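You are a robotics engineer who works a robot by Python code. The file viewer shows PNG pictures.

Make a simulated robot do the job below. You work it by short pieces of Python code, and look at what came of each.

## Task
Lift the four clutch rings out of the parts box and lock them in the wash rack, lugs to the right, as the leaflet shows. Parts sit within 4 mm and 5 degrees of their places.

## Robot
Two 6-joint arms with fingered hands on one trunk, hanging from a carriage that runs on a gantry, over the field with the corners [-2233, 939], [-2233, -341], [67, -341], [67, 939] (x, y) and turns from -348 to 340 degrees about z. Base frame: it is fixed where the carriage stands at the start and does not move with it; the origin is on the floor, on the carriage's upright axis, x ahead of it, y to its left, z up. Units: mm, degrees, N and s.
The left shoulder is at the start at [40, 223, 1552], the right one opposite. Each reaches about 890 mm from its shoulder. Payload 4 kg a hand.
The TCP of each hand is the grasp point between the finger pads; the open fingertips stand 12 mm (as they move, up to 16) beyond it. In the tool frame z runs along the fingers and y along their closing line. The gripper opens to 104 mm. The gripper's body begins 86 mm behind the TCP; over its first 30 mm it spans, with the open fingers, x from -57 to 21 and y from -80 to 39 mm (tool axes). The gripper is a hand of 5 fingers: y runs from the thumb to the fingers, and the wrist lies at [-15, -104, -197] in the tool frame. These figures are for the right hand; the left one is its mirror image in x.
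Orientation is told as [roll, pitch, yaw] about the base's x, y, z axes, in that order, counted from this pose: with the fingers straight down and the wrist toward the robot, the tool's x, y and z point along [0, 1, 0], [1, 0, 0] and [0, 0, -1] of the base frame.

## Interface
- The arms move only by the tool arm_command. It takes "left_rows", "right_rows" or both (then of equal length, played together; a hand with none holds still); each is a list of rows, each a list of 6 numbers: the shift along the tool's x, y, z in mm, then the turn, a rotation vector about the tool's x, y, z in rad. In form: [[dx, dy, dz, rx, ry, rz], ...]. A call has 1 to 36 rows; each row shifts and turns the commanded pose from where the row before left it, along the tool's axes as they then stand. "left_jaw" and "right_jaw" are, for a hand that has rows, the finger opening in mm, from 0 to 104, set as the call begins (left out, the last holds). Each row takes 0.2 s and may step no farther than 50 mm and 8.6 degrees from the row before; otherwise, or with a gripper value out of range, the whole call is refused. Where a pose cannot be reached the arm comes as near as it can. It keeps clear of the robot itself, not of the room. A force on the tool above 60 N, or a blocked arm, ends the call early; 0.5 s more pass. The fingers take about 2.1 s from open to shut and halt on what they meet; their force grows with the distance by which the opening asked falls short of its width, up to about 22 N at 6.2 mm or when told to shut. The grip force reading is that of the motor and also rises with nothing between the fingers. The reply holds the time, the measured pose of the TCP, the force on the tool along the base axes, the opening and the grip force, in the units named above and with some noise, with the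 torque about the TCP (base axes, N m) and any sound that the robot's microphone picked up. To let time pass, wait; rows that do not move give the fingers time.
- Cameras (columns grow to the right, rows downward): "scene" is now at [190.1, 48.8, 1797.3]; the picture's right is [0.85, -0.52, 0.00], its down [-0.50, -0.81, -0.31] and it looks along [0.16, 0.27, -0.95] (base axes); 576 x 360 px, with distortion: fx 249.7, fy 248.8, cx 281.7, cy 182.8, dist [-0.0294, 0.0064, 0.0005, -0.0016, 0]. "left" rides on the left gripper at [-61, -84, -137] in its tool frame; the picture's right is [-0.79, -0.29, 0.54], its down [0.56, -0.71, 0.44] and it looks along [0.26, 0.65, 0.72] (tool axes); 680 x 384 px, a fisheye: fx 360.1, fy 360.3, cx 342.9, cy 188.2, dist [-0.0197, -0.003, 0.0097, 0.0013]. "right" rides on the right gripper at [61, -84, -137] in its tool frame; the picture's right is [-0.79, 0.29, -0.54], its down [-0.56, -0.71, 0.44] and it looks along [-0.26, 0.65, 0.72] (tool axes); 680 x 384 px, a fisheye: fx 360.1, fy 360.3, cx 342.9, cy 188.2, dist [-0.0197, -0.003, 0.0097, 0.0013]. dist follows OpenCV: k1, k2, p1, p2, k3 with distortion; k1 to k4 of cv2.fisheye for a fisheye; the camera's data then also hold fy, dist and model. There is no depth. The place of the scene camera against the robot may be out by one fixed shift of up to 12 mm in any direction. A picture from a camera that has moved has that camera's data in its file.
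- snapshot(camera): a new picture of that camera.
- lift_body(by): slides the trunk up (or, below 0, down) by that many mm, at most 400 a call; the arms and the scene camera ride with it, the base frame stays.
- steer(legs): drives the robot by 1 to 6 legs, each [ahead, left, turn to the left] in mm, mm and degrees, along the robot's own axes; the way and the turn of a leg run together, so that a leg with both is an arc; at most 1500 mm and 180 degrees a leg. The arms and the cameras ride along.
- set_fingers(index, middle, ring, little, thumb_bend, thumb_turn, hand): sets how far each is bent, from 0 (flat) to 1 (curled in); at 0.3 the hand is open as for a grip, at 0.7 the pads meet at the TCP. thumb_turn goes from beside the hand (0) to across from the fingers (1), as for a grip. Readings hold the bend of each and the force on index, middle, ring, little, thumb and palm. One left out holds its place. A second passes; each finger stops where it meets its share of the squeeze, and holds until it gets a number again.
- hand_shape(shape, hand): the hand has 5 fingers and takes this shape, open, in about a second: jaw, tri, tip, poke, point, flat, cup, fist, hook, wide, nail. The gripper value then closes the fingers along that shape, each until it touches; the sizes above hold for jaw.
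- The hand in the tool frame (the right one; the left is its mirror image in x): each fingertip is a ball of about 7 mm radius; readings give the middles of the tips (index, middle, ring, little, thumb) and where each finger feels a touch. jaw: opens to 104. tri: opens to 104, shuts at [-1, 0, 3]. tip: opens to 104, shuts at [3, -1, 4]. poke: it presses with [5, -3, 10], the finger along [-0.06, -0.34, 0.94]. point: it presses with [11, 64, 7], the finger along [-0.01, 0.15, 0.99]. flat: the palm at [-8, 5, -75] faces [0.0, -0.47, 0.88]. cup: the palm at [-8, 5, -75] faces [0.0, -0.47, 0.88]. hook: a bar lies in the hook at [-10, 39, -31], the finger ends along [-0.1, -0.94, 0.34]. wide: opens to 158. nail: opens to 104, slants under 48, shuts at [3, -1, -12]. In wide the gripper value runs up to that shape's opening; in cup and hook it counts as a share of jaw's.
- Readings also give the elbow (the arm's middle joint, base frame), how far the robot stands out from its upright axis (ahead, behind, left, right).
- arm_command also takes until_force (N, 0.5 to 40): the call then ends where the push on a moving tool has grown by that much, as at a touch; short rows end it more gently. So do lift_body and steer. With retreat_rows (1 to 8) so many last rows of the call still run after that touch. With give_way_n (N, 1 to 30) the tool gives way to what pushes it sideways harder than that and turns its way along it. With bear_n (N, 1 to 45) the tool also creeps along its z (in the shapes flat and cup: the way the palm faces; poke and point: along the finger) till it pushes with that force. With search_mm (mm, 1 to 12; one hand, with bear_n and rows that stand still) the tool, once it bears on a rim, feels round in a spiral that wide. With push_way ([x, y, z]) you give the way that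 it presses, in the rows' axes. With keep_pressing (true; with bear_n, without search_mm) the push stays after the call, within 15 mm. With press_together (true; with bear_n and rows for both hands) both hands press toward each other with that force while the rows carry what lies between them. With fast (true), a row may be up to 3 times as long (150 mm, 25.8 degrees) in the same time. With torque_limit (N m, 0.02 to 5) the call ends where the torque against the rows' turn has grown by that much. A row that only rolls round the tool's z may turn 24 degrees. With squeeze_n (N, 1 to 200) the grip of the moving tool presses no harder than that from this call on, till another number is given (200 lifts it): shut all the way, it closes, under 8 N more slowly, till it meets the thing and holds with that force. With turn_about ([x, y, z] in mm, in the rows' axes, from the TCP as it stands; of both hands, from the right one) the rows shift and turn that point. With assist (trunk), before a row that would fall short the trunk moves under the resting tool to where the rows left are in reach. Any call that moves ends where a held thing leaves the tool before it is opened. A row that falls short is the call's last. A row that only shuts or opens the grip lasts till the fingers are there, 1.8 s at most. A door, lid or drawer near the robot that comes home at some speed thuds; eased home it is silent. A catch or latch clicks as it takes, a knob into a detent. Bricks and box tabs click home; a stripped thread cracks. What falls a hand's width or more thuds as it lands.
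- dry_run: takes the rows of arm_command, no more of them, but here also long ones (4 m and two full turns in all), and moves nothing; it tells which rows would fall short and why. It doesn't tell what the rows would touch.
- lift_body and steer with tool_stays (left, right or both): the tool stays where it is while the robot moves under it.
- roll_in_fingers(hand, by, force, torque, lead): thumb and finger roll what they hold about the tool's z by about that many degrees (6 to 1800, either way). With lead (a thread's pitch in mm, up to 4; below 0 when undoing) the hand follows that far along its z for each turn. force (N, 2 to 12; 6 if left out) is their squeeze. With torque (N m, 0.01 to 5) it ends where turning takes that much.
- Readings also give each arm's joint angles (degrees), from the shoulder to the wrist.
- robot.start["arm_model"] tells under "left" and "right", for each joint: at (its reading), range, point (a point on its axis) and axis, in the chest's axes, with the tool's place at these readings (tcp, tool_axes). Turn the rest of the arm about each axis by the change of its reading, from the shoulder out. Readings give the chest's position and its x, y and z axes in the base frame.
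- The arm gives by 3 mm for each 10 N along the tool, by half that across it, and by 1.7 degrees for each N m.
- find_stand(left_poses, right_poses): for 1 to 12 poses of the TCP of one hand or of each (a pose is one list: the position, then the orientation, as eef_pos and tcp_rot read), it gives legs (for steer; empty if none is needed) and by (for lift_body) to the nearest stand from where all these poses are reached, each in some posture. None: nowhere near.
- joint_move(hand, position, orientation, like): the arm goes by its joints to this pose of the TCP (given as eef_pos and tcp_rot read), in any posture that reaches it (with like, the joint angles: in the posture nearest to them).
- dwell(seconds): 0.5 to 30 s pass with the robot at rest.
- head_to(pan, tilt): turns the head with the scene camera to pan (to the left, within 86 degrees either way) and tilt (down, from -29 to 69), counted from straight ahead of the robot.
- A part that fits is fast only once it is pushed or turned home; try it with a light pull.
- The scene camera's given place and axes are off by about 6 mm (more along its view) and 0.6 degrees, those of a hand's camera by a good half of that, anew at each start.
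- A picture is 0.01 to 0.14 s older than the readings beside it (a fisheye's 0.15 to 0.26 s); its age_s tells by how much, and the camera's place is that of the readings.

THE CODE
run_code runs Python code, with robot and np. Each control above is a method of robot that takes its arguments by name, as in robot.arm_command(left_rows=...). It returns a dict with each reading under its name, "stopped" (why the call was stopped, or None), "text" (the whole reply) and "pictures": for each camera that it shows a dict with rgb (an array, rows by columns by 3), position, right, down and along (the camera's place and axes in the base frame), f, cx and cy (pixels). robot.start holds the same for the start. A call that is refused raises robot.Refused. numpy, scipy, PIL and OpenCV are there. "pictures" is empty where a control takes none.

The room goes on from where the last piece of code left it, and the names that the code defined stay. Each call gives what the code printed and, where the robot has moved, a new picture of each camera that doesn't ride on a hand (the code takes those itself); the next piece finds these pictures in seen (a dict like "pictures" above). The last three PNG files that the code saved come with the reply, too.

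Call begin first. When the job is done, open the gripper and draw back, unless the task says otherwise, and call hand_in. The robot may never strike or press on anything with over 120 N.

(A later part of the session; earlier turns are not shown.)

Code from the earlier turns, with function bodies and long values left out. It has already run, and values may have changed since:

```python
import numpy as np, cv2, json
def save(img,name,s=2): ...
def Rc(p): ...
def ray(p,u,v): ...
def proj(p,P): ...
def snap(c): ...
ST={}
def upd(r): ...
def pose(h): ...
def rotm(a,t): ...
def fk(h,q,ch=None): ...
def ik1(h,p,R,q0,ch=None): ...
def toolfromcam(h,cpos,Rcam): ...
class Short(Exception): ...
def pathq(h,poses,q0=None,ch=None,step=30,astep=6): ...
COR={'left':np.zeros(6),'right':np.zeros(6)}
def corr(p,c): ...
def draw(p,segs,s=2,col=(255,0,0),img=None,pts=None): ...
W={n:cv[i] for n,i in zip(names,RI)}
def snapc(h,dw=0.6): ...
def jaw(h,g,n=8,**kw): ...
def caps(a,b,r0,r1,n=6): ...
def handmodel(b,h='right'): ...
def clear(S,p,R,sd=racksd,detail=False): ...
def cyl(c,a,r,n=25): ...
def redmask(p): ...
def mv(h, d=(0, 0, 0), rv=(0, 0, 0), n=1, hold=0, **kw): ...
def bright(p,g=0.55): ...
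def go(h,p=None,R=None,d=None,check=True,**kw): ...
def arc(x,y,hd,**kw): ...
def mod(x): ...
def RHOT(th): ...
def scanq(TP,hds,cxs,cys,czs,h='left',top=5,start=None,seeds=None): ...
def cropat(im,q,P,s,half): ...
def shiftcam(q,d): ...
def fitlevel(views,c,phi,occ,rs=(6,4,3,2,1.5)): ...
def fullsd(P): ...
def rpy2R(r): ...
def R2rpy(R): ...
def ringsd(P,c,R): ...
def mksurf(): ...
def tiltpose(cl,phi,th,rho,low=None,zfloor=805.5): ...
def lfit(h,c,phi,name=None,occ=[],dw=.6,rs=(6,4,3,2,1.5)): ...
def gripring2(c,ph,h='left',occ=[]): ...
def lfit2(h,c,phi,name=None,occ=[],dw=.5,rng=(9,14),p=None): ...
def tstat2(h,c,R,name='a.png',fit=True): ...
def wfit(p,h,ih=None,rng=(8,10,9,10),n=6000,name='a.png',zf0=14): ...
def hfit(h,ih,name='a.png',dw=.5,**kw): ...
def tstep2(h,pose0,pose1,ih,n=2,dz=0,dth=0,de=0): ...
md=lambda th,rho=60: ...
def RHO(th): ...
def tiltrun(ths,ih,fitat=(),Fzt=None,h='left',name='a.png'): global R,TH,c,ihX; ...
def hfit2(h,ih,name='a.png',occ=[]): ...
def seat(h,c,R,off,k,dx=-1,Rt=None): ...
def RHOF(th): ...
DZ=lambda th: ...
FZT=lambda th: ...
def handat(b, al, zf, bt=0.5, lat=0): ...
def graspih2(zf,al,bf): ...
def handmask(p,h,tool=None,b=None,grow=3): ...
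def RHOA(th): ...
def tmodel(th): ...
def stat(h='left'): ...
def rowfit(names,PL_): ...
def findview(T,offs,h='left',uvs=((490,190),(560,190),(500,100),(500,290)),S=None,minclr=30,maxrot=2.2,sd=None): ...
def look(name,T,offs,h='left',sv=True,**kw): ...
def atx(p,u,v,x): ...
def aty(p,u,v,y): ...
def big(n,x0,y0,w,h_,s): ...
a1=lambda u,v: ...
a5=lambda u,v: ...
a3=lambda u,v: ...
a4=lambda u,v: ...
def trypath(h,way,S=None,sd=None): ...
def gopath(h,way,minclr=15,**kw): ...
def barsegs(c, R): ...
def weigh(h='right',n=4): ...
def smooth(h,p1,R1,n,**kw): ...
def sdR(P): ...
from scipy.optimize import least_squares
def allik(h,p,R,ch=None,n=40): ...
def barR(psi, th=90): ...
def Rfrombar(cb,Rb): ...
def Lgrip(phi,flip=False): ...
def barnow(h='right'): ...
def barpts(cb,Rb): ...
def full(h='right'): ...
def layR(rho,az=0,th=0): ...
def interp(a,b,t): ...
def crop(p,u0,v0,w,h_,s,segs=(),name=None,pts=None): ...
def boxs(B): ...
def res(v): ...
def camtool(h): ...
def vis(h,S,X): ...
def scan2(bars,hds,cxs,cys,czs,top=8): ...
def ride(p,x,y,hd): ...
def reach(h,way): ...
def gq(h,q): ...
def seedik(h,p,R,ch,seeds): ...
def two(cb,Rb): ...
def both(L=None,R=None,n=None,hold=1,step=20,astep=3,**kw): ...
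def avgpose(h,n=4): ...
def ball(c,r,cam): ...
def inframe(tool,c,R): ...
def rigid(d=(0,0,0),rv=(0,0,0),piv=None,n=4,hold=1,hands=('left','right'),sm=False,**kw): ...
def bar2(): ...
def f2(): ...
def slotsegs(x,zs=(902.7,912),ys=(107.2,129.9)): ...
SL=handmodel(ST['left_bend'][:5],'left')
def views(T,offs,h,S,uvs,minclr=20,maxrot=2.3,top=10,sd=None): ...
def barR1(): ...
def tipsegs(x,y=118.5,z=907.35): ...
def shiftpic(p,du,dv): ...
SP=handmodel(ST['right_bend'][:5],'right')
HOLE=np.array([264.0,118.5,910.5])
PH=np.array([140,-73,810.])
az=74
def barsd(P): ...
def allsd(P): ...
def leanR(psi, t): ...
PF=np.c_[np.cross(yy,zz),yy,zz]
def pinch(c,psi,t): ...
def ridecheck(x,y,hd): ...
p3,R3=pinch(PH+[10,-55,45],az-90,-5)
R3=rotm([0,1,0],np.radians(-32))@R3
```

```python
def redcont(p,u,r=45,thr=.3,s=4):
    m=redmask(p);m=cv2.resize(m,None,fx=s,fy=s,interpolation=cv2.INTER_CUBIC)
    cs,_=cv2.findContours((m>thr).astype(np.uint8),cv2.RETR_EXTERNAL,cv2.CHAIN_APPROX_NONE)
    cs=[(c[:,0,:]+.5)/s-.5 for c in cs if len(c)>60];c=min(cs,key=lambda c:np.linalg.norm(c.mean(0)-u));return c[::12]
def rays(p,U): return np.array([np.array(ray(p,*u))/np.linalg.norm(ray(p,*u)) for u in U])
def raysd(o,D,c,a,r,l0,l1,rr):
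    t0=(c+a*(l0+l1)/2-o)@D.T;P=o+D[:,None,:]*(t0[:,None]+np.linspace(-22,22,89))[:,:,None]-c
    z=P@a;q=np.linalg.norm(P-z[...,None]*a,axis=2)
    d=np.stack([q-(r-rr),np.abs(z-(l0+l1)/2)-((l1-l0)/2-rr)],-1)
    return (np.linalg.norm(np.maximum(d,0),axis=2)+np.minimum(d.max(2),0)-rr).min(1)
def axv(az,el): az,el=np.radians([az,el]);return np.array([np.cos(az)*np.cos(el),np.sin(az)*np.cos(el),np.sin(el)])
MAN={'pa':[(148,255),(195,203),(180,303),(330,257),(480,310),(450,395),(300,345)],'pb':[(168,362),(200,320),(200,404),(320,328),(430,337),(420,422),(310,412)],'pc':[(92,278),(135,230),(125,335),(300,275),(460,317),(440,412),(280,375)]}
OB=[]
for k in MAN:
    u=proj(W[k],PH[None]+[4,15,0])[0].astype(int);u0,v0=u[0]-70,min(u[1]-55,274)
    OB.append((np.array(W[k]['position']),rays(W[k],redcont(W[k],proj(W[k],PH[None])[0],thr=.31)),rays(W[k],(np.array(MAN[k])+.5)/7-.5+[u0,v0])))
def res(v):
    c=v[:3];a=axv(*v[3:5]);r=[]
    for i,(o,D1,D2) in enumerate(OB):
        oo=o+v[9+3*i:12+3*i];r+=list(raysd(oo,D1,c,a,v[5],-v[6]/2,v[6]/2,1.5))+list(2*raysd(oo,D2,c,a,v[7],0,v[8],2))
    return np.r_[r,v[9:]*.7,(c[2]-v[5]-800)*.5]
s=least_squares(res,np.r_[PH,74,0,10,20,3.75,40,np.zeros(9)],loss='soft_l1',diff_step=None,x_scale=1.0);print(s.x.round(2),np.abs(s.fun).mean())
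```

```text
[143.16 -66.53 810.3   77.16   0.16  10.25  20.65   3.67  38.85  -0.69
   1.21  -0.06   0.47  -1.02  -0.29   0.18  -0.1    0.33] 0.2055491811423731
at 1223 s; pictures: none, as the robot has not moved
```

```python
PH=s.x[:3].copy();az=s.x[3];BE=38
p,R=pinch(HOLE+[0,0,11],-80,90-BE);print(clear(SP,p,R,allsd,True),p+R@[61,-84,-137])
o=scanq([(p+[0,0,110],R),(p,R)],(10,0,-8,-15,-25),(60,),(640,700,760,820),(1480,1540,1600),h='right',top=6,start=1,seeds=[[10,15,0,70,-40,-80,60]])
pg,Rg=pinch(PH,az-90,-BE);print(clear(SP,pg,Rg,allsd,True))
gopath('right',[(pg+[0,-10,50],Rg),(pg+[0,0,8],Rg)],minclr=8,S=SP,sd=allsd,step=15)
pR=snapc('right',.8)
def fitpin(p,c0,a0,man=None,fix=None):
    o=np.array(p['position']);D1=rays(p,redcont(p,proj(p,c0[None])[0],thr=.31));return o,D1
def pinall(c,a): return [cyl(c-a*10.3,a,10.25),cyl(c+a*10.3,a,10.25),cyl(c+a*10.3,a,3.7),cyl(c+a*37,a,3.7),[c,c+a*38.9]]
crop(bright(pR),220,190,160,140,6,pinall(PH,axv(az,0)),name='a.png');print(pR['tool'][0]-pg)
```

```text
{'index': 11.3, 'middle': 34.6, 'ring': 41.3, 'little': 38.2, 'thumb': 9.1, 'palm': 52.9, 'wrist': 71.8} [402.9  218.58 948.36]
14.9 -25 60 700 1480 [16, 15] [ 20.   1.   0.  62. -65. -99.  47.] [ 27.   1.   0.  30. -64. -88.  69.]
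13.8 -15 60 760 1480 [14, 18] [  15.   17.    0.   65.  -48. -101.   49.] [ 23.  13.   0.  33. -51. -86.  68.]
11.3 -15 60 640 1540 [11, 15] [   9.    3.    0.   66.  -59. -104.   57.] [ 19.   2.   0.  30. -57. -90.  79.]
10.4 -8 60 700 1540 [10, 14] [   5.   16.    0.   67.  -44. -105.   59.] [ 17.  12.   0.  29. -47. -86.  79.]
10.0 0 60 820 1480 [10, 22] [  -3.   40.    0.   70.  -18. -105.   61.] [ 10.  30.   0.  37. -30. -84.  70.]
8.9 -15 60 700 1480 [9, 22] [  11.   11.    0.   73.  -54. -106.   48.] [ 16.   8.   0.  46. -53. -93.  66.]
{'index': 2.4, 'middle': 17.7, 'ring': 11.3, 'little': 10.2, 'thumb': 3.6, 'palm': 37.5, 'wrist': 81.0}
clr 10.4 err 0.0 jump 23 margin 17.5 [ 14.  26.   0.  51.  77. -51. -26.]
right pos [140.9, -71.1, 819.4] rot [37.5, 6.0, -23.5] F [-0.3, 0.2, -0.9] M [-0.02, -0.03, 0.0] gap 34.5 gf 0.1 J [13.4, 25.8, 0.0, 51.7, 77.1, -51.3, -25.5] stopped None
[-0.45 -0.17  8.82]
at 1227 s; pictures: scene, a.png
```

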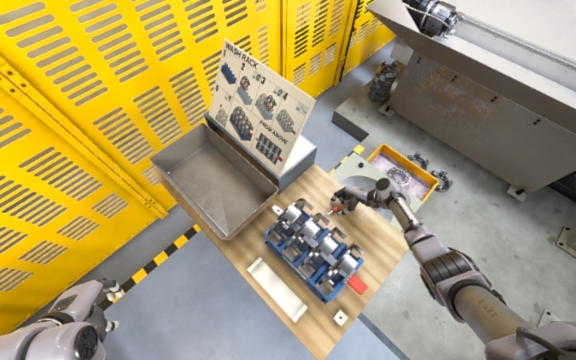

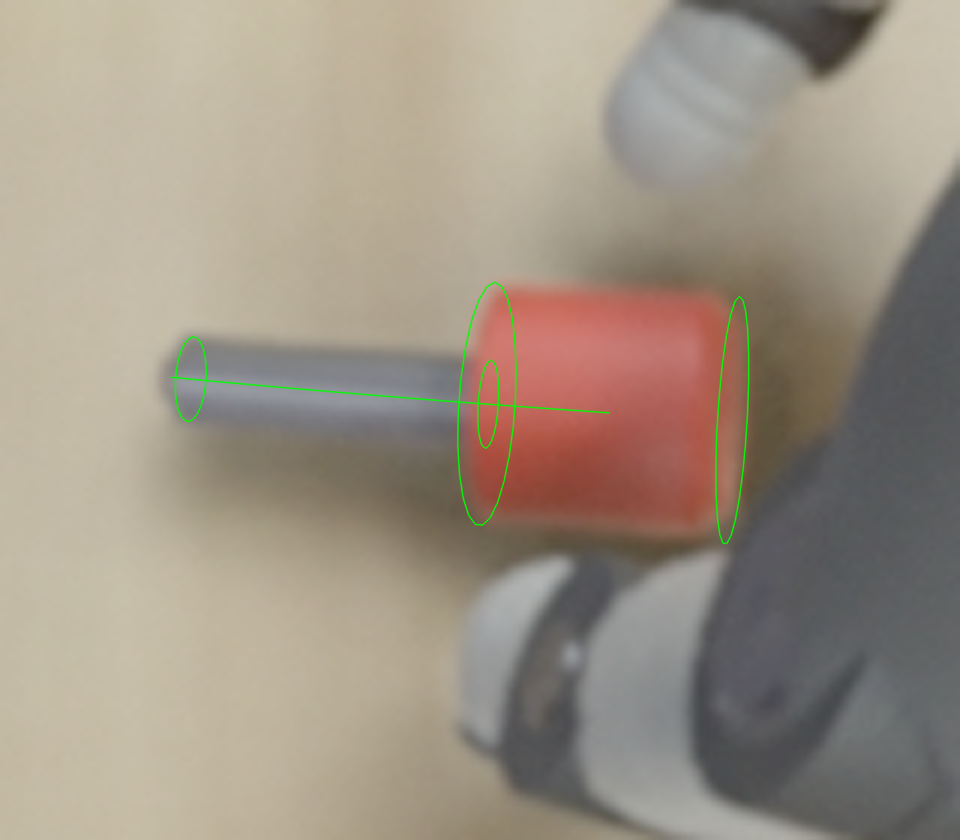

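```python
mv('right',(.4,.2,-6.5),n=3,hold=3);print(pose('right')[0]-pg,ST['right_mean force'])
for k in range(3):
    mv('right',(0,0,-.8),n=1,hold=3);print(pose('right')[0]-pg,ST['right_mean force'],ST['right_finger forces'])
    if ST['right_mean force'][2]>1.2: break
a=crop(bright(snapc('right')),220,190,160,140,4)
jaw('right',0,n=8,squeeze_n=9);full('right');pR=snapc('right')
save(np.hstack([a,crop(bright(pR),220,190,160,140,4)]),'a.png',1);print(ST['right_fingertips'])
```

```text
[-1.35 -1.87  3.02] [0.04, 0.22, -0.34]
[-0.75 -0.77  0.52] [0.08, -0.04, -0.19] [0.1, 0.1, 0.1, 0.0, 0.0, 0.1]
[ 0.85  0.73 -0.08] [-0.14, 0.24, -0.06] [0.1, 0.0, 0.0, 0.0, 0.1, 0.1]
[-0.85 -0.97 -1.58] [-0.22, 0.05, 1.72] [1.9, 0.0, 0.0, 0.1, 0.1, 0.0]
{'eef_pos': [140.5, -73.4, 811.0], 'tcp_rot': [37.4, 6.2, -23.6], 'contact_force': [-1.4, 1.0, 4.2], 'moment': [0.07, 0.08, -0.02], 'finger_gap': 11.7, 'bend': [0.66, 1.0, 1.0, 1.0, 0.66, 1.0], 'finger forces': [9.0, 0.0, 0.0, 0.0, 13.7, 0.0], 'joint angles': [15.3, 25.3, 0.0, 47.5, 77.9, -51.1, -28.3], 'touch': [[5.6, 8.3, 4.0], None, None, None, [-0.2, -13.9, 6.8]]}
[[6.6, 12.3, 4.0], [-9.9, -2.8, -59.3], [-26.4, -4.5, -64.7], [-43.2, -7.7, -71.3], [1.5, -16.8, 4.0]]
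at 1234 s; pictures: scene, a.png
```

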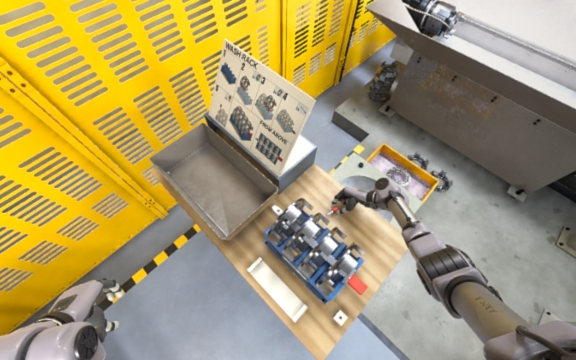

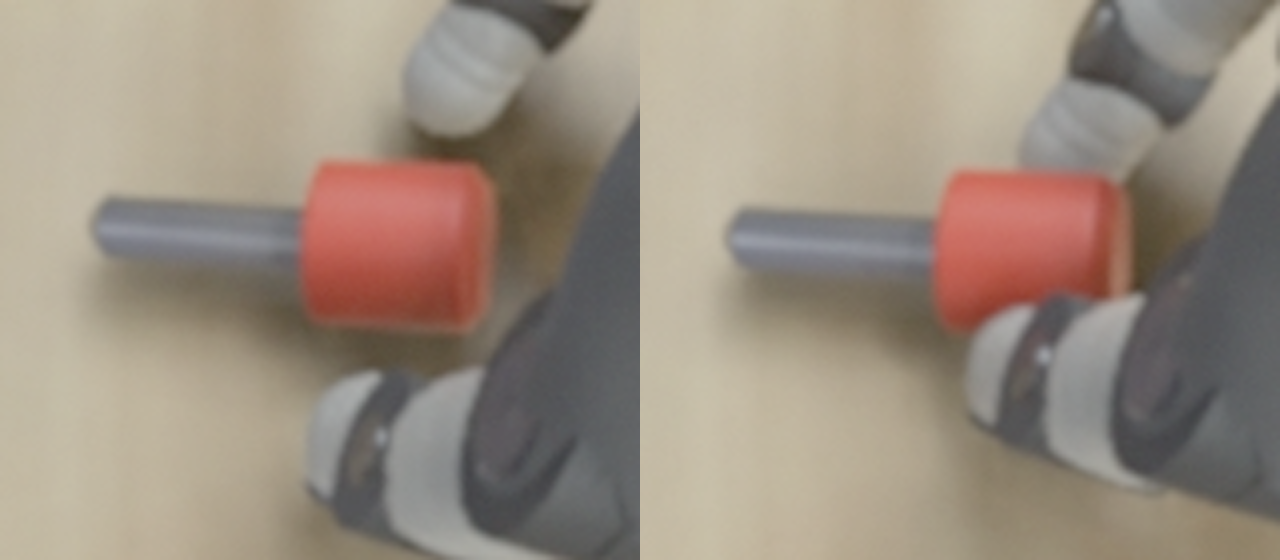

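```python
pR0=pR
mv('right',(0,0,15),n=5,hold=2);full('right');pR1=snapc('right');upd(robot.dwell(seconds=6));pR2=snapc('right',0);full('right')
save(np.hstack([crop(bright(p),220,190,160,140,3) for p in(pR0,pR1,pR2)]),'a.png',1);print(ST['right_fingertips'])
```

```text
{'eef_pos': [140.5, -71.7, 824.2], 'tcp_rot': [37.5, 6.0, -23.5], 'contact_force': [0.0, -0.6, 0.7], 'moment': [-0.04, 0.06, -0.06], 'finger_gap': 12.2, 'bend': [0.65, 0.99, 1.0, 1.0, 0.65, 1.0], 'finger forces': [5.6, 0.0, 0.1, 0.0, 5.5, 0.0], 'joint angles': [12.1, 26.1, 0.0, 54.6, 76.1, -51.4, -23.1], 'touch': [[4.4, 9.0, 4.0], None, None, None, [2.5, -9.7, 4.0]]}
{'eef_pos': [140.6, -71.7, 824.2], 'tcp_rot': [37.5, 6.0, -23.5], 'contact_force': [0.1, 0.8, -0.5], 'moment': [0.0, 0.01, -0.02], 'finger_gap': 12.4, 'bend': [0.65, 0.99, 1.0, 1.0, 0.65, 1.0], 'finger forces': [5.6, 0.0, 0.1, 0.0, 5.6, 0.1], 'joint angles': [12.2, 26.1, 0.0, 54.6, 76.1, -51.4, -23.1], 'touch': [[6.7, 9.2, 3.4], None, None, None, [1.6, -11.0, 4.0]]}
[[7.2, 13.7, 4.3], [-9.6, -3.0, -55.7], [-26.6, -5.0, -62.8], [-43.2, -8.2, -67.4], [0.5, -16.4, 4.2]]
at 1243 s; pictures: scene, a.png
```

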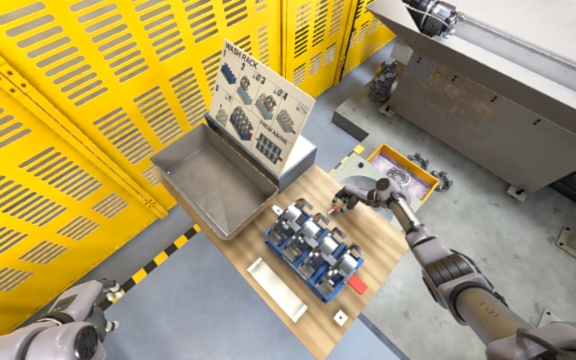

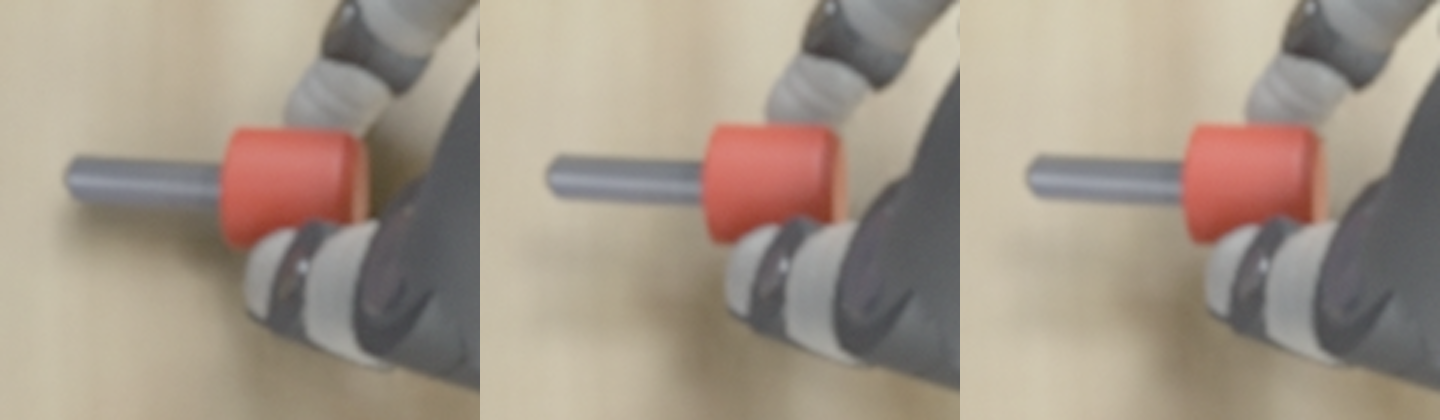

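```python
jaw('right',0,n=5,squeeze_n=15);full('right');upd(robot.dwell(seconds=3));pR=snapc('right',0);full('right');print(ST['right_fingertips'])
crop(bright(pR),230,215,130,85,9,name='a.png');
```

```text
{'eef_pos': [140.6, -71.7, 824.2], 'tcp_rot': [37.5, 6.0, -23.5], 'contact_force': [0.5, -0.1, -0.4], 'moment': [-0.01, 0.0, 0.0], 'finger_gap': 12.1, 'bend': [0.65, 1.0, 1.0, 1.0, 0.65, 1.0], 'finger forces': [7.5, 0.1, 0.1, 0.0, 7.6, 0.0], 'joint angles': [12.2, 26.1, 0.0, 54.6, 76.1, -51.4, -23.1], 'touch': [[6.2, 8.7, 3.4], None, None, None, [1.8, -10.1, 3.2]]}
{'eef_pos': [140.6, -71.7, 824.2], 'tcp_rot': [37.5, 6.0, -23.5], 'contact_force': [-0.4, -0.3, -0.3], 'moment': [-0.02, 0.0, -0.03], 'finger_gap': 12.1, 'bend': [0.65, 1.0, 1.0, 1.0, 0.65, 1.0], 'finger forces': [7.6, 0.0, 0.1, 0.0, 7.7, 0.1], 'joint angles': [12.2, 26.1, 0.0, 54.6, 76.1, -51.4, -23.1], 'touch': [[6.1, 9.2, 4.0], None, None, None, [2.3, -10.8, 4.0]]}
[[7.2, 14.2, 4.1], [-10.6, -2.8, -57.7], [-26.6, -3.3, -66.3], [-42.2, -7.5, -71.5], [0.5, -16.4, 4.2]]
at 1247 s; pictures: scene, a.png
```

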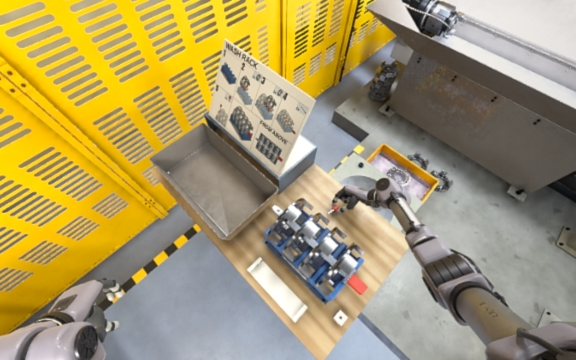

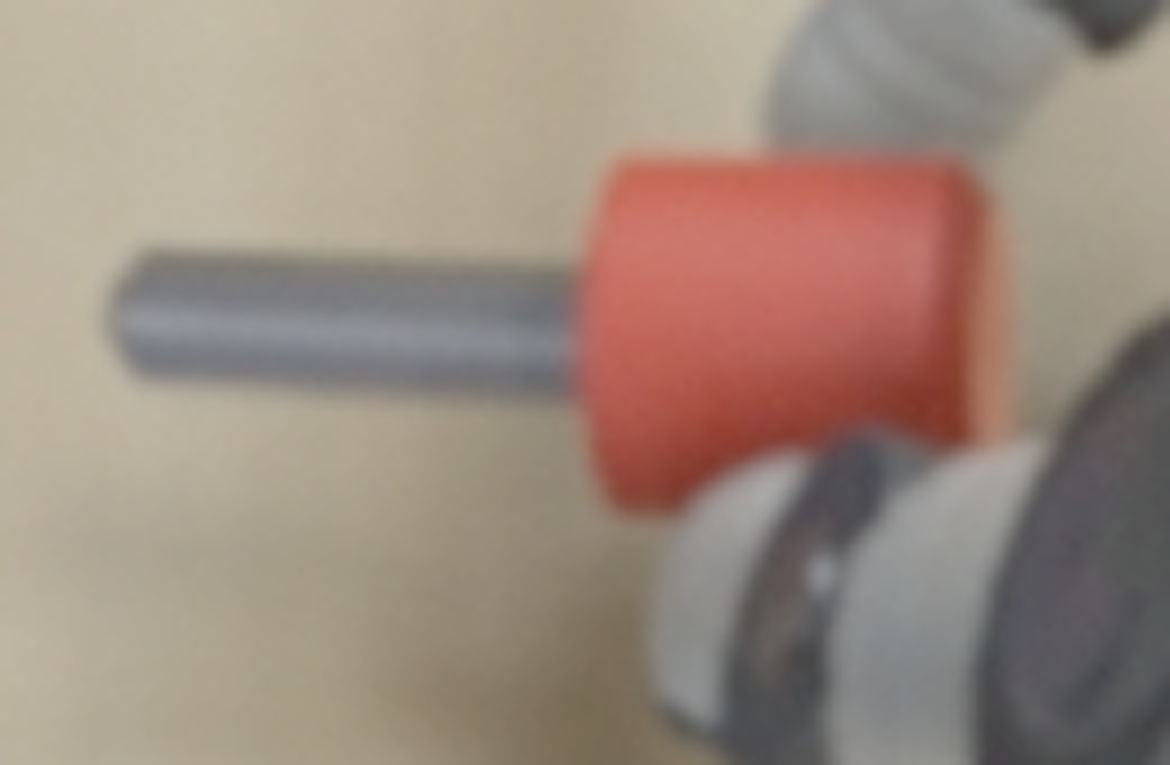

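```python
def uvs(pts,u0,v0,s): return (np.array(pts,float)+.5)/s-.5+[u0,v0]
HEADR=uvs([(625,158),(780,155),(940,153),(597,210),(578,300),(580,400),(600,490),(630,516),(665,517),(1005,230),(1020,330),(1018,420)],230,215,9)
SHAFTR=uvs([(105,315),(155,251),(350,258),(560,267),(155,378),(350,391),(560,405)],230,215,9)
def pinobs(p,H,S_): return (np.array(p['position']),rays(p,H),rays(p,S_))
def fitpin(obs,tool,v0,prior=True):
    tp,tR=tool
    def res(v):
        c=tp+tR@v[:3];a=np.array([v[3],v[4],1.]);at=a/np.linalg.norm(a);a=tR@at;r=[]
        for i,(o,D1,D2) in enumerate(obs):
            oo=o+(v[5:8] if i else 0);r+=list(raysd(oo,D1,c,a,10.25,-10.3,10.3,1.5)/.3)+list(raysd(oo,D2,c,a,3.67,0,38.9,2)/.25)
        d=v[:3]-[4.1,-.8,3.8];d=d-at*(d@at)*.8
        return np.r_[r,d/1.0,(at@PF[:,1])/.035,v[5:8]/1.5]
    s=least_squares(res,np.r_[v0,0,0,0],loss='soft_l1',x_scale=[1,1,1,.03,.03,1,1,1]);a=np.array([*s.x[3:5],1.]);a/=np.linalg.norm(a)
    print('head',s.x[:3].round(1),'axis',a.round(3),'beta',np.degrees(np.arctan2(a@PF[:,2],a@PF[:,0])).round(1),'skew',np.degrees(a@PF[:,1]).round(1),'tip',(s.x[:3]+38.9*a).round(1),'res',np.abs(s.fun).mean().round(2),s.x[5:].round(1));return s.x[:3],a
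a0=pR['tool'][1].T@axv(az,0)
PCn,PAn=fitpin([pinobs(pR,HEADR,SHAFTR)],pR['tool'],np.r_[4,-1,4,a0[:2]/a0[2]])
crop(bright(pR),230,215,130,85,9,pinall(pR['tool'][0]+pR['tool'][1]@PCn,pR['tool'][1]@PAn),name='a.png')
def pinpose(tip,psi):
    # tool pose with the pin upright, its tip at tip, pinch line toward azimuth psi
    z=PAn;y=PF[:,1]-z*(z@PF[:,1]);y/=np.linalg.norm(y);A=np.c_[np.cross(y,z),y,z];R=rpy2R((0,0,psi))@A.T
    return np.array(tip,float)-R@(PCn+38.9*PAn),R
p,R=pinpose(HOLE+[0,0,-27],-80)
o=scanq([(p+[0,0,110],R),(p,R)],(0,-8,-15,-22,-30),(60,),(660,700,740,780),(1450,1480,1520),h='right',top=6,start=1,seeds=[[10,15,0,70,-40,-80,60]])
```

```text
head [ 3.7 -0.7  4.1] axis [ 0.76 -0.22  0.61] beta 38.0 skew -2.0 tip [33.2 -9.3 28. ] res 0.54 [0. 0. 0.]
14.9 -22 60 740 1450 [15, 23] [  20.    8.    0.   65.  -60. -100.   44.] [ 25.   6.   0.  38. -60. -89.  64.]
14.6 -22 60 700 1480 [15, 19] [  17.    4.    0.   65.  -63. -100.   48.] [ 23.   3.   0.  35. -62. -90.  70.]
12.9 -15 60 700 1520 [13, 13] [  12.   10.    0.   64.  -55. -102.   55.] [ 22.   7.   0.  28. -56. -87.  78.]
12.8 -15 60 780 1450 [13, 25] [  16.   20.    0.   67.  -48. -102.   46.] [ 22.  16.   0.  40. -51. -88.  64.]
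12.5 -22 60 660 1480 [12, 14] [  14.   -1.    0.   69.  -67. -103.   48.] [ 19.  -1.   0.  42. -65. -93.  69.]
12.3 -22 60 700 1450 [12, 20] [  17.    4.    0.   71.  -64. -103.   43.] [ 20.   3.   0.  46. -62. -93.  63.]
at 1247 s; pictures: a.png
```

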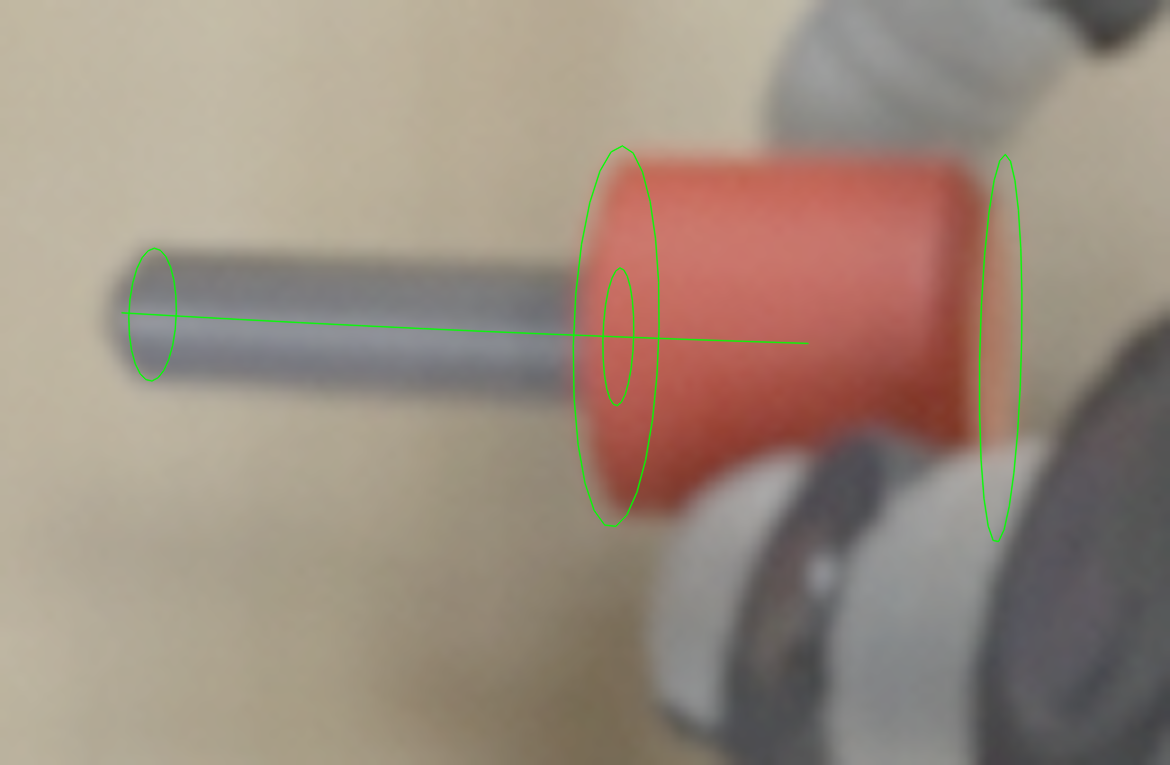

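```python
p,R=pose('right');SPc=handmodel(ST['right_bend'][:5],'right');SPc['pin']=np.array([np.r_[PCn+PAn*t,10.5 if t<12 else 4] for t in(0,8,16,24,32,36)])
Rm=pinch(PH,-25,0)[1]
way=[(p+[0,-5,130],R),(np.array([140,-70,1075.]),Rm)];print(reach('right',way)[0])
gopath('right',way,minclr=10,S=SPc,sd=allsd,step=20,astep=4)
SP_=SP;SP=SPc
if ridecheck(58,725,-22)>35:
    arc(58,725,-22,until_force=15);r=upd(robot.lift_body(by=1465-ST['chest position'][2]))
SP=SP_
pR=snapc('right');full('right');print(ST['robot x, y, heading'],ST['chest position'])
crop(bright(pR),230,215,130,85,7,pinall(pR['tool'][0]+pR['tool'][1]@PCn,pR['tool'][1]@PAn),name='a.png');
```

```text
True
clr 25.8 err 0.0 jump 10 margin 24.2 [  1.  19.   0. 120.   6. -83.  24.]
right pos [139.1, -68.9, 1074.7] rot [0.7, -1.9, -37.4] F [0.4, 0.8, -0.1] M [0.02, -0.01, 0.0] gap 12.7 gf 6.9 J [0.9, 19.1, 0.0, 120.0, 5.5, -83.7, 24.5] stopped None
ride [280.  57.]
[] None [57.4, 721.0, -22.3] 1258.8
{'eef_pos': [353.8, 203.0, 1086.5], 'tcp_rot': [0.7, -1.8, -39.0], 'contact_force': [-0.4, 0.6, -0.1], 'moment': [0.03, -0.02, 0.02], 'finger_gap': 11.7, 'bend': [0.66, 1.0, 1.0, 1.0, 0.66, 1.0], 'finger forces': [8.1, 0.0, 0.0, 0.1, 8.0, 0.0], 'joint angles': [1.0, 19.1, 0.0, 120.2, 5.6, -84.1, 24.5], 'touch': [[5.9, 8.3, 4.1], None, None, None, [2.3, -10.2, 4.2]]}
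[57.3, 721.0, -22.3] [56.5, 721.4, 1462.1]
at 1260 s; pictures: scene, a.png
```

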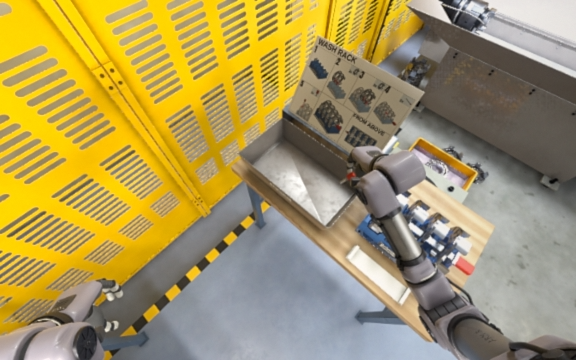

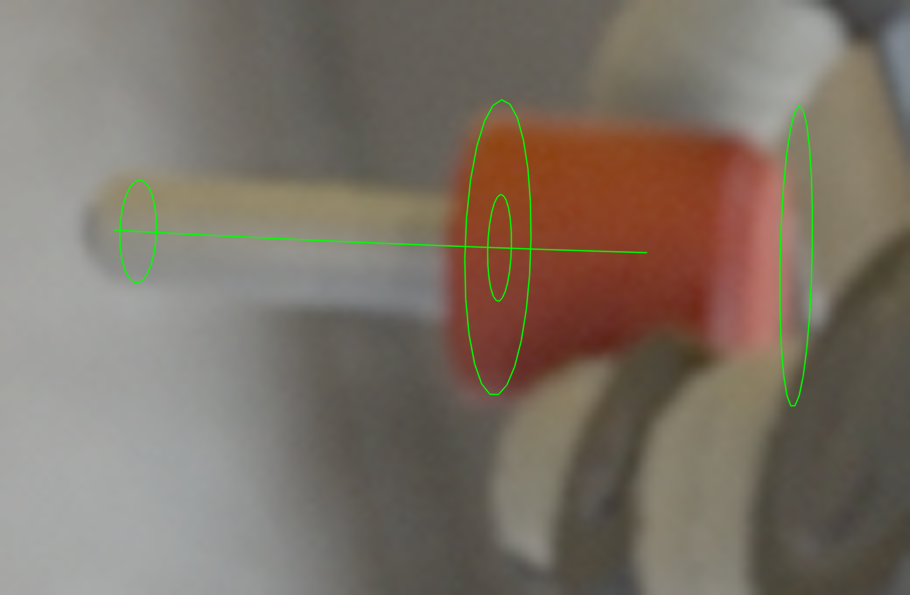

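```python
ph_,Rh_=pinpose(HOLE+[6,4,30],-80)
way=[(ph_+[25,25,60],Rh_),(ph_,Rh_)];print(trypath('right',way,SPc,allsd),reach('right',way)[0])
q=pathq('right',way)[0][-1];_,_,pts=fk('right',q);print(pts.round())
pp,RR=pinpose(HOLE+[0,0,-27],-80);_,_,pts2=fk('right',ik1('right',pp,RR,q)[0])
def rightarm(p,R,pts):
    S=np.concatenate(list(SPc.values()));X=np.c_[S[:,:3]@R.T+p,S[:,3]]
    return np.r_[X,caps(pts[1],pts[3],65,60,8),caps(pts[3],pts[5],55,45,8),caps(pts[5],pts[6],55,55,2)]
XR_=np.r_[rightarm(ph_,Rh_,pts),rightarm(pp,RR,pts2)]
def sd2(P): return np.minimum(allsd(P),(np.linalg.norm(P[:,None]-XR_[None,:,:3],axis=2)-XR_[:,3]).min(1))
V=views(HOLE+[0,0,10],[(x,y,z) for x in(-20,20,60) for y in(230,300,380) for z in(30,70)],'left',SL,((600,100),(620,200),(600,310),(480,60)),minclr=35,top=30,sd=sd2)
```

```text
clr 28.9 err 0.0 jump 8 margin 12.9 [ 21.   4.   0.  53. -62. -96.  55.]
(np.float64(28.899999999999956), np.True_) True
[[  36.  565. 1462.]
 [  10.  500. 1462.]
 [  41.  478. 1366.]
 [ 141.  418. 1153.]
 [ 219.  379. 1097.]
 [ 405.  264. 1094.]
 [ 374.  224. 1075.]]
at 1260 s; pictures: scene
```

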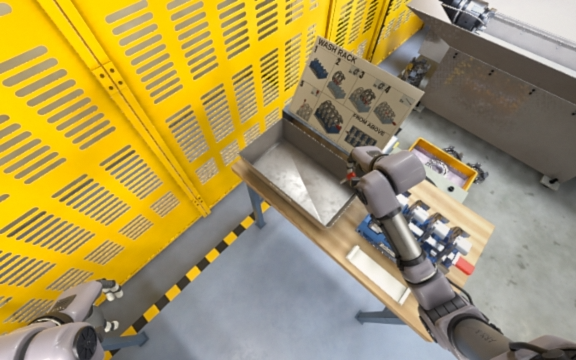

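```python
gopath('right',way,minclr=15,S=SPc,sd=allsd,step=20,astep=4)
def snapt(h,dw=.7):
    upd(robot.dwell(seconds=dw));p0=snap(h);p=corr(p0,COR[h]);p['tool']=toolfromcam(h,np.array(p0['position']),Rc(p0));p['read']=pose(h);return p
pR=snapt('right');print(pR['tool'][0],pR['read'][0])
def pinw(p): return p['tool'][0]+p['tool'][1]@PCn,p['tool'][1]@PAn
save(draw(bright(pR),pinall(*pinw(pR))+tipsegs(290.3,z=906.6)+slotsegs(243.9),2),'r.png',1);crop(bright(pR),120,170,240,150,5,name='a.png');full('right')
```

```text
clr 28.9 err 0.0 jump 8 margin 12.9 [ 21.   4.   0.  53. -62. -96.  55.]
right pos [271.4, 122.5, 983.7] rot [-51.2, -12.7, -86.1] F [0.1, 0.5, -0.3] M [0.0, -0.01, -0.04] gap 11.7 gf 6.8 J [21.6, 4.5, 0.0, 52.0, -61.8, -95.7, 55.5] stopped None
[271.37 121.8  984.45] [271.4 122.5 983.8]
{'eef_pos': [271.4, 122.5, 983.8], 'tcp_rot': [-50.9, -12.7, -86.1], 'contact_force': [0.5, 0.0, -0.6], 'moment': [-0.02, -0.02, -0.02], 'finger_gap': 11.7, 'bend': [0.66, 1.0, 1.0, 1.0, 0.66, 1.0], 'finger forces': [7.9, 0.0, 0.0, 0.0, 7.9, 0.0], 'joint angles': [21.5, 4.5, 0.0, 52.2, -61.8, -95.6, 55.4], 'touch': [[5.6, 7.8, 3.9], None, None, None, [1.6, -10.4, 3.6]]}
at 1266 s; pictures: scene, r.png, a.png
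```

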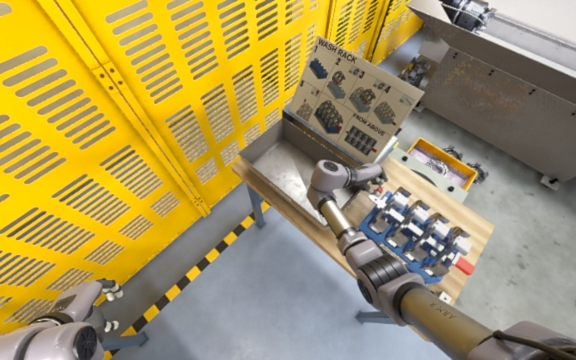

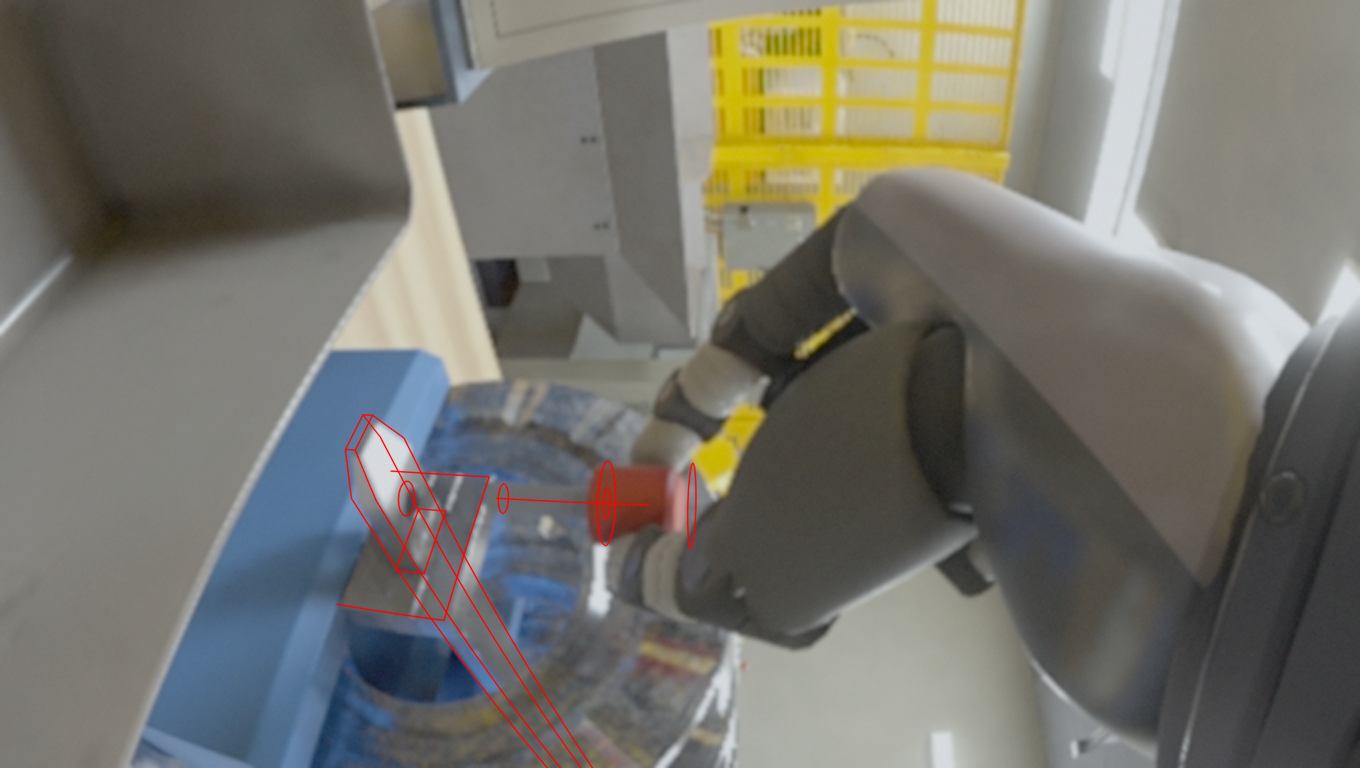

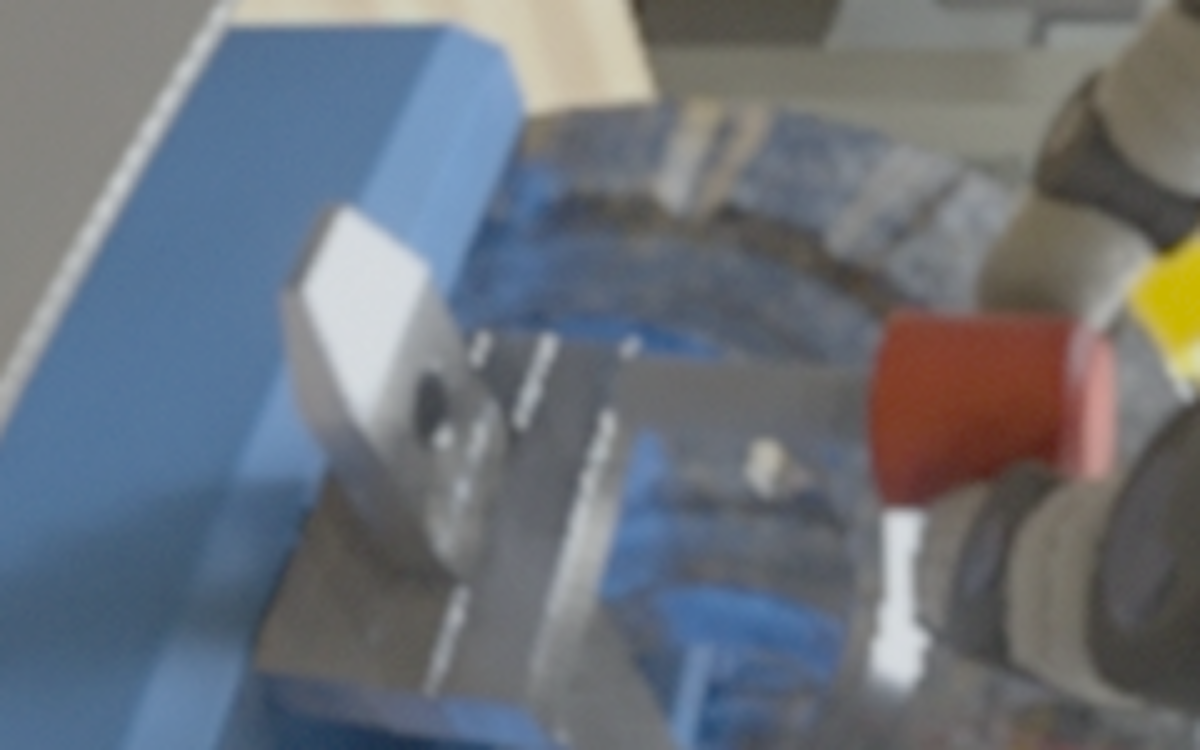

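```python
PCn,PAn=fitpin([pinobs(pR,HEADR,SHAFTR)],pR['tool'],np.r_[4,-1,4,PAn[:2]/PAn[2]])
def stack(h,n=5):
    ps=[snap(h) for i in range(n)];q=dict(ps[0]);q['rgb']=np.mean([p['rgb'] for p in ps],0);return q['rgb']
def enh(img,u0,v0,w,h_,s):
    a=img[v0:v0+h_,u0:u0+w].astype(float);lo,hi=np.percentile(a,2),np.percentile(a,96);a=np.clip((a-lo)/(hi-lo)*255,0,255).astype(np.uint8);return a
def crop2(p,u0,v0,w,h_,s,segs=(),name=None):
    q=dict(p);im=np.array(p['rgb']).astype(np.uint8).copy();im[v0:v0+h_,u0:u0+w]=enh(p['rgb'],u0,v0,w,h_,s);q['rgb']=im;return crop(q,u0,v0,w,h_,s,segs,name)
pR['rgb']=stack('right')
crop2(pR,230,215,130,85,9,name='a.png');crop2(pR,230,215,130,85,9,pinall(*pinw(pR)),name='b.png');
```

```text
head [ 5.4 -1.7  5.3] axis [ 0.76 -0.22  0.62] beta 38.2 skew -2.1 tip [ 34.8 -10.3  29.3] res 0.56 [0. 0. 0.]
at 1266 s; pictures: a.png, b.png
```

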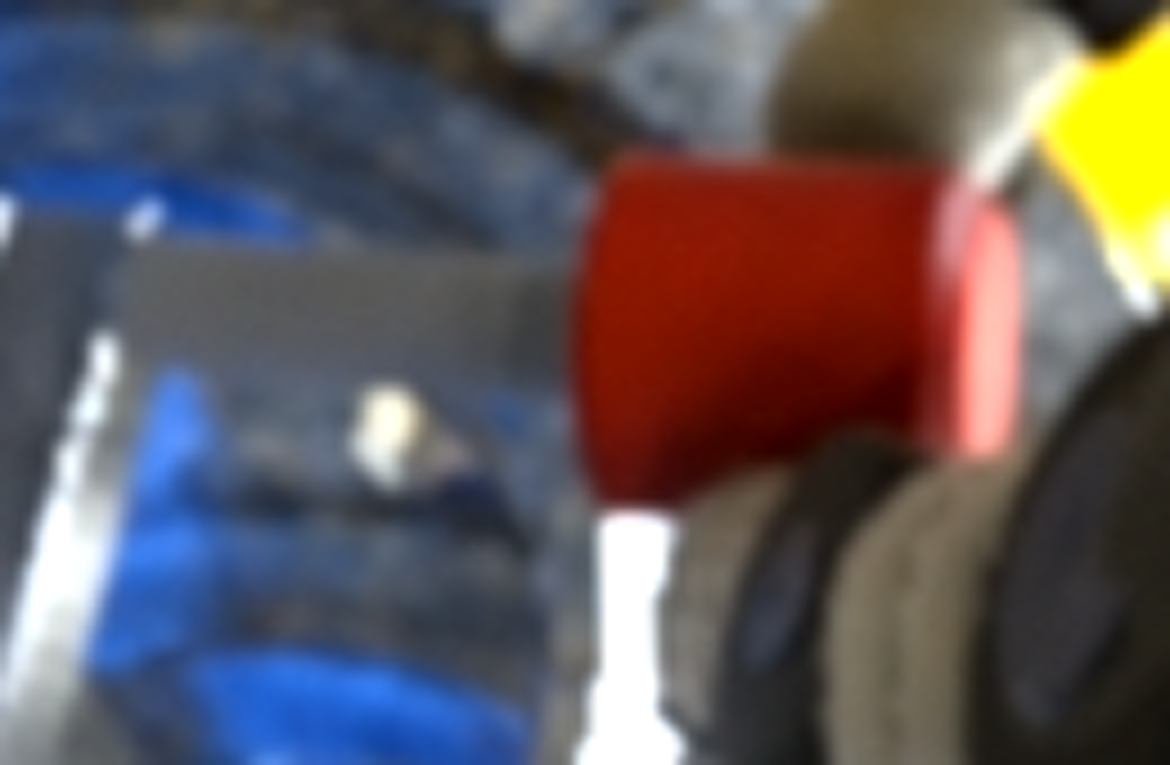

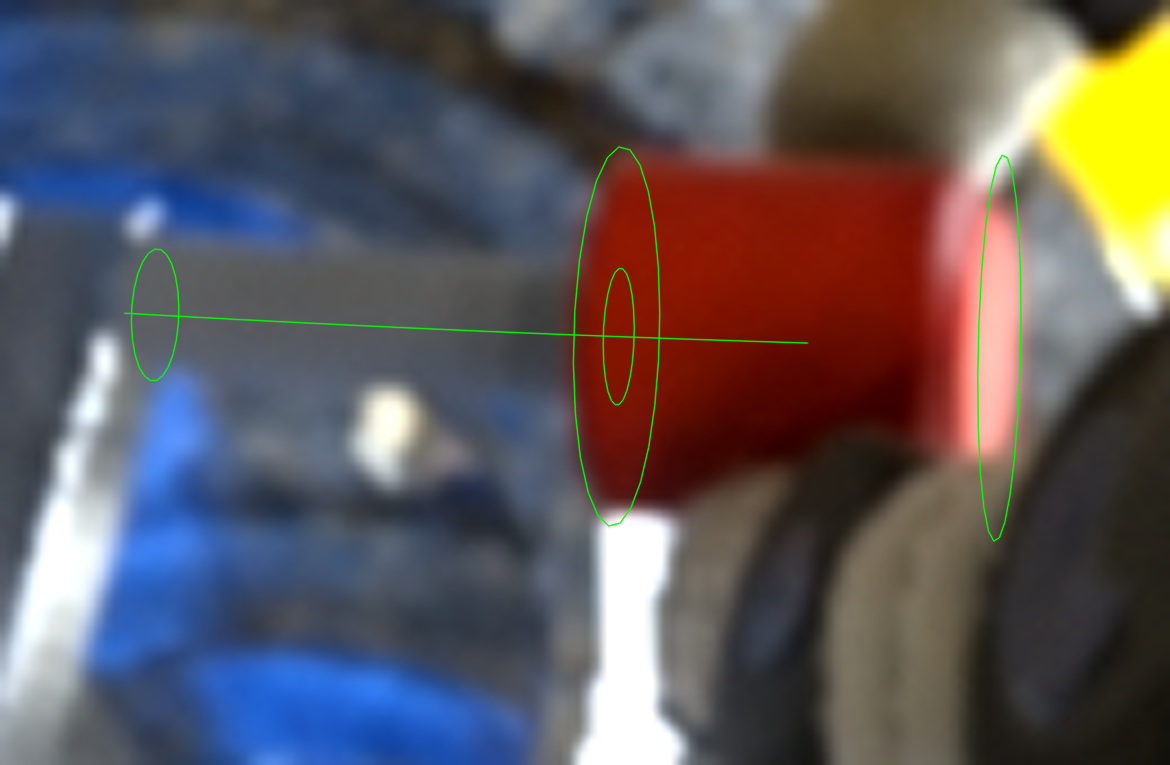

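```python
HEADR=uvs([(625,155),(780,160),(940,166),(597,210),(576,300),(578,400),(598,490),(630,514),(665,515),(1008,230),(1021,330),(1018,420)],230,215,9)
SHAFTR=uvs([(105,302),(155,238),(350,250),(560,264),(155,366),(350,382),(560,402)],230,215,9)
PCn,PAn=fitpin([pinobs(pR,HEADR,SHAFTR)],pR['tool'],np.r_[4,-1,4,PAn[:2]/PAn[2]])
W['h0']=pR
p,R=pinpose(HOLE+[0,0,6],-80);print(clear(SPc,p,R,allsd,True))
go('right',p,R,step=8,astep=2,hold=2,until_force=3)
pR=snapt('right');pR['rgb']=stack('right');c,a=pinw(pR);print(c+a*38.9,a,pR['tool'][0]-pR['read'][0])
crop2(pR,170,190,180,125,6,name='a.png');crop2(pR,170,190,180,125,6,pinall(c,a)+tipsegs(290.3,z=906.6)+slotsegs(243.9),name='b.png');
```

```text
head [ 5.4 -1.9  5.4] axis [ 0.77 -0.2   0.61] beta 37.8 skew -0.7 tip [35.2 -9.6 29.2] res 0.65 [0. 0. 0.]
{'index': 33.3, 'middle': 49.1, 'ring': 44.3, 'little': 48.1, 'thumb': 28.1, 'palm': 81.5, 'wrist': 97.3, 'pin': 7.2}
right pos [264.4, 117.6, 963.2] rot [-51.3, -11.6, -86.7] F [0.5, 1.1, 0.1] M [-0.01, -0.01, 0.0] gap 11.7 gf 6.2 J [22.3, 5.1, 0.0, 47.3, -60.3, -93.8, 58.2] stopped None
[264.17 118.   917.58] [ 0.01 -0.   -1.  ] [0.36 0.14 1.01]
at 1269 s; pictures: scene, a.png, b.png
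```

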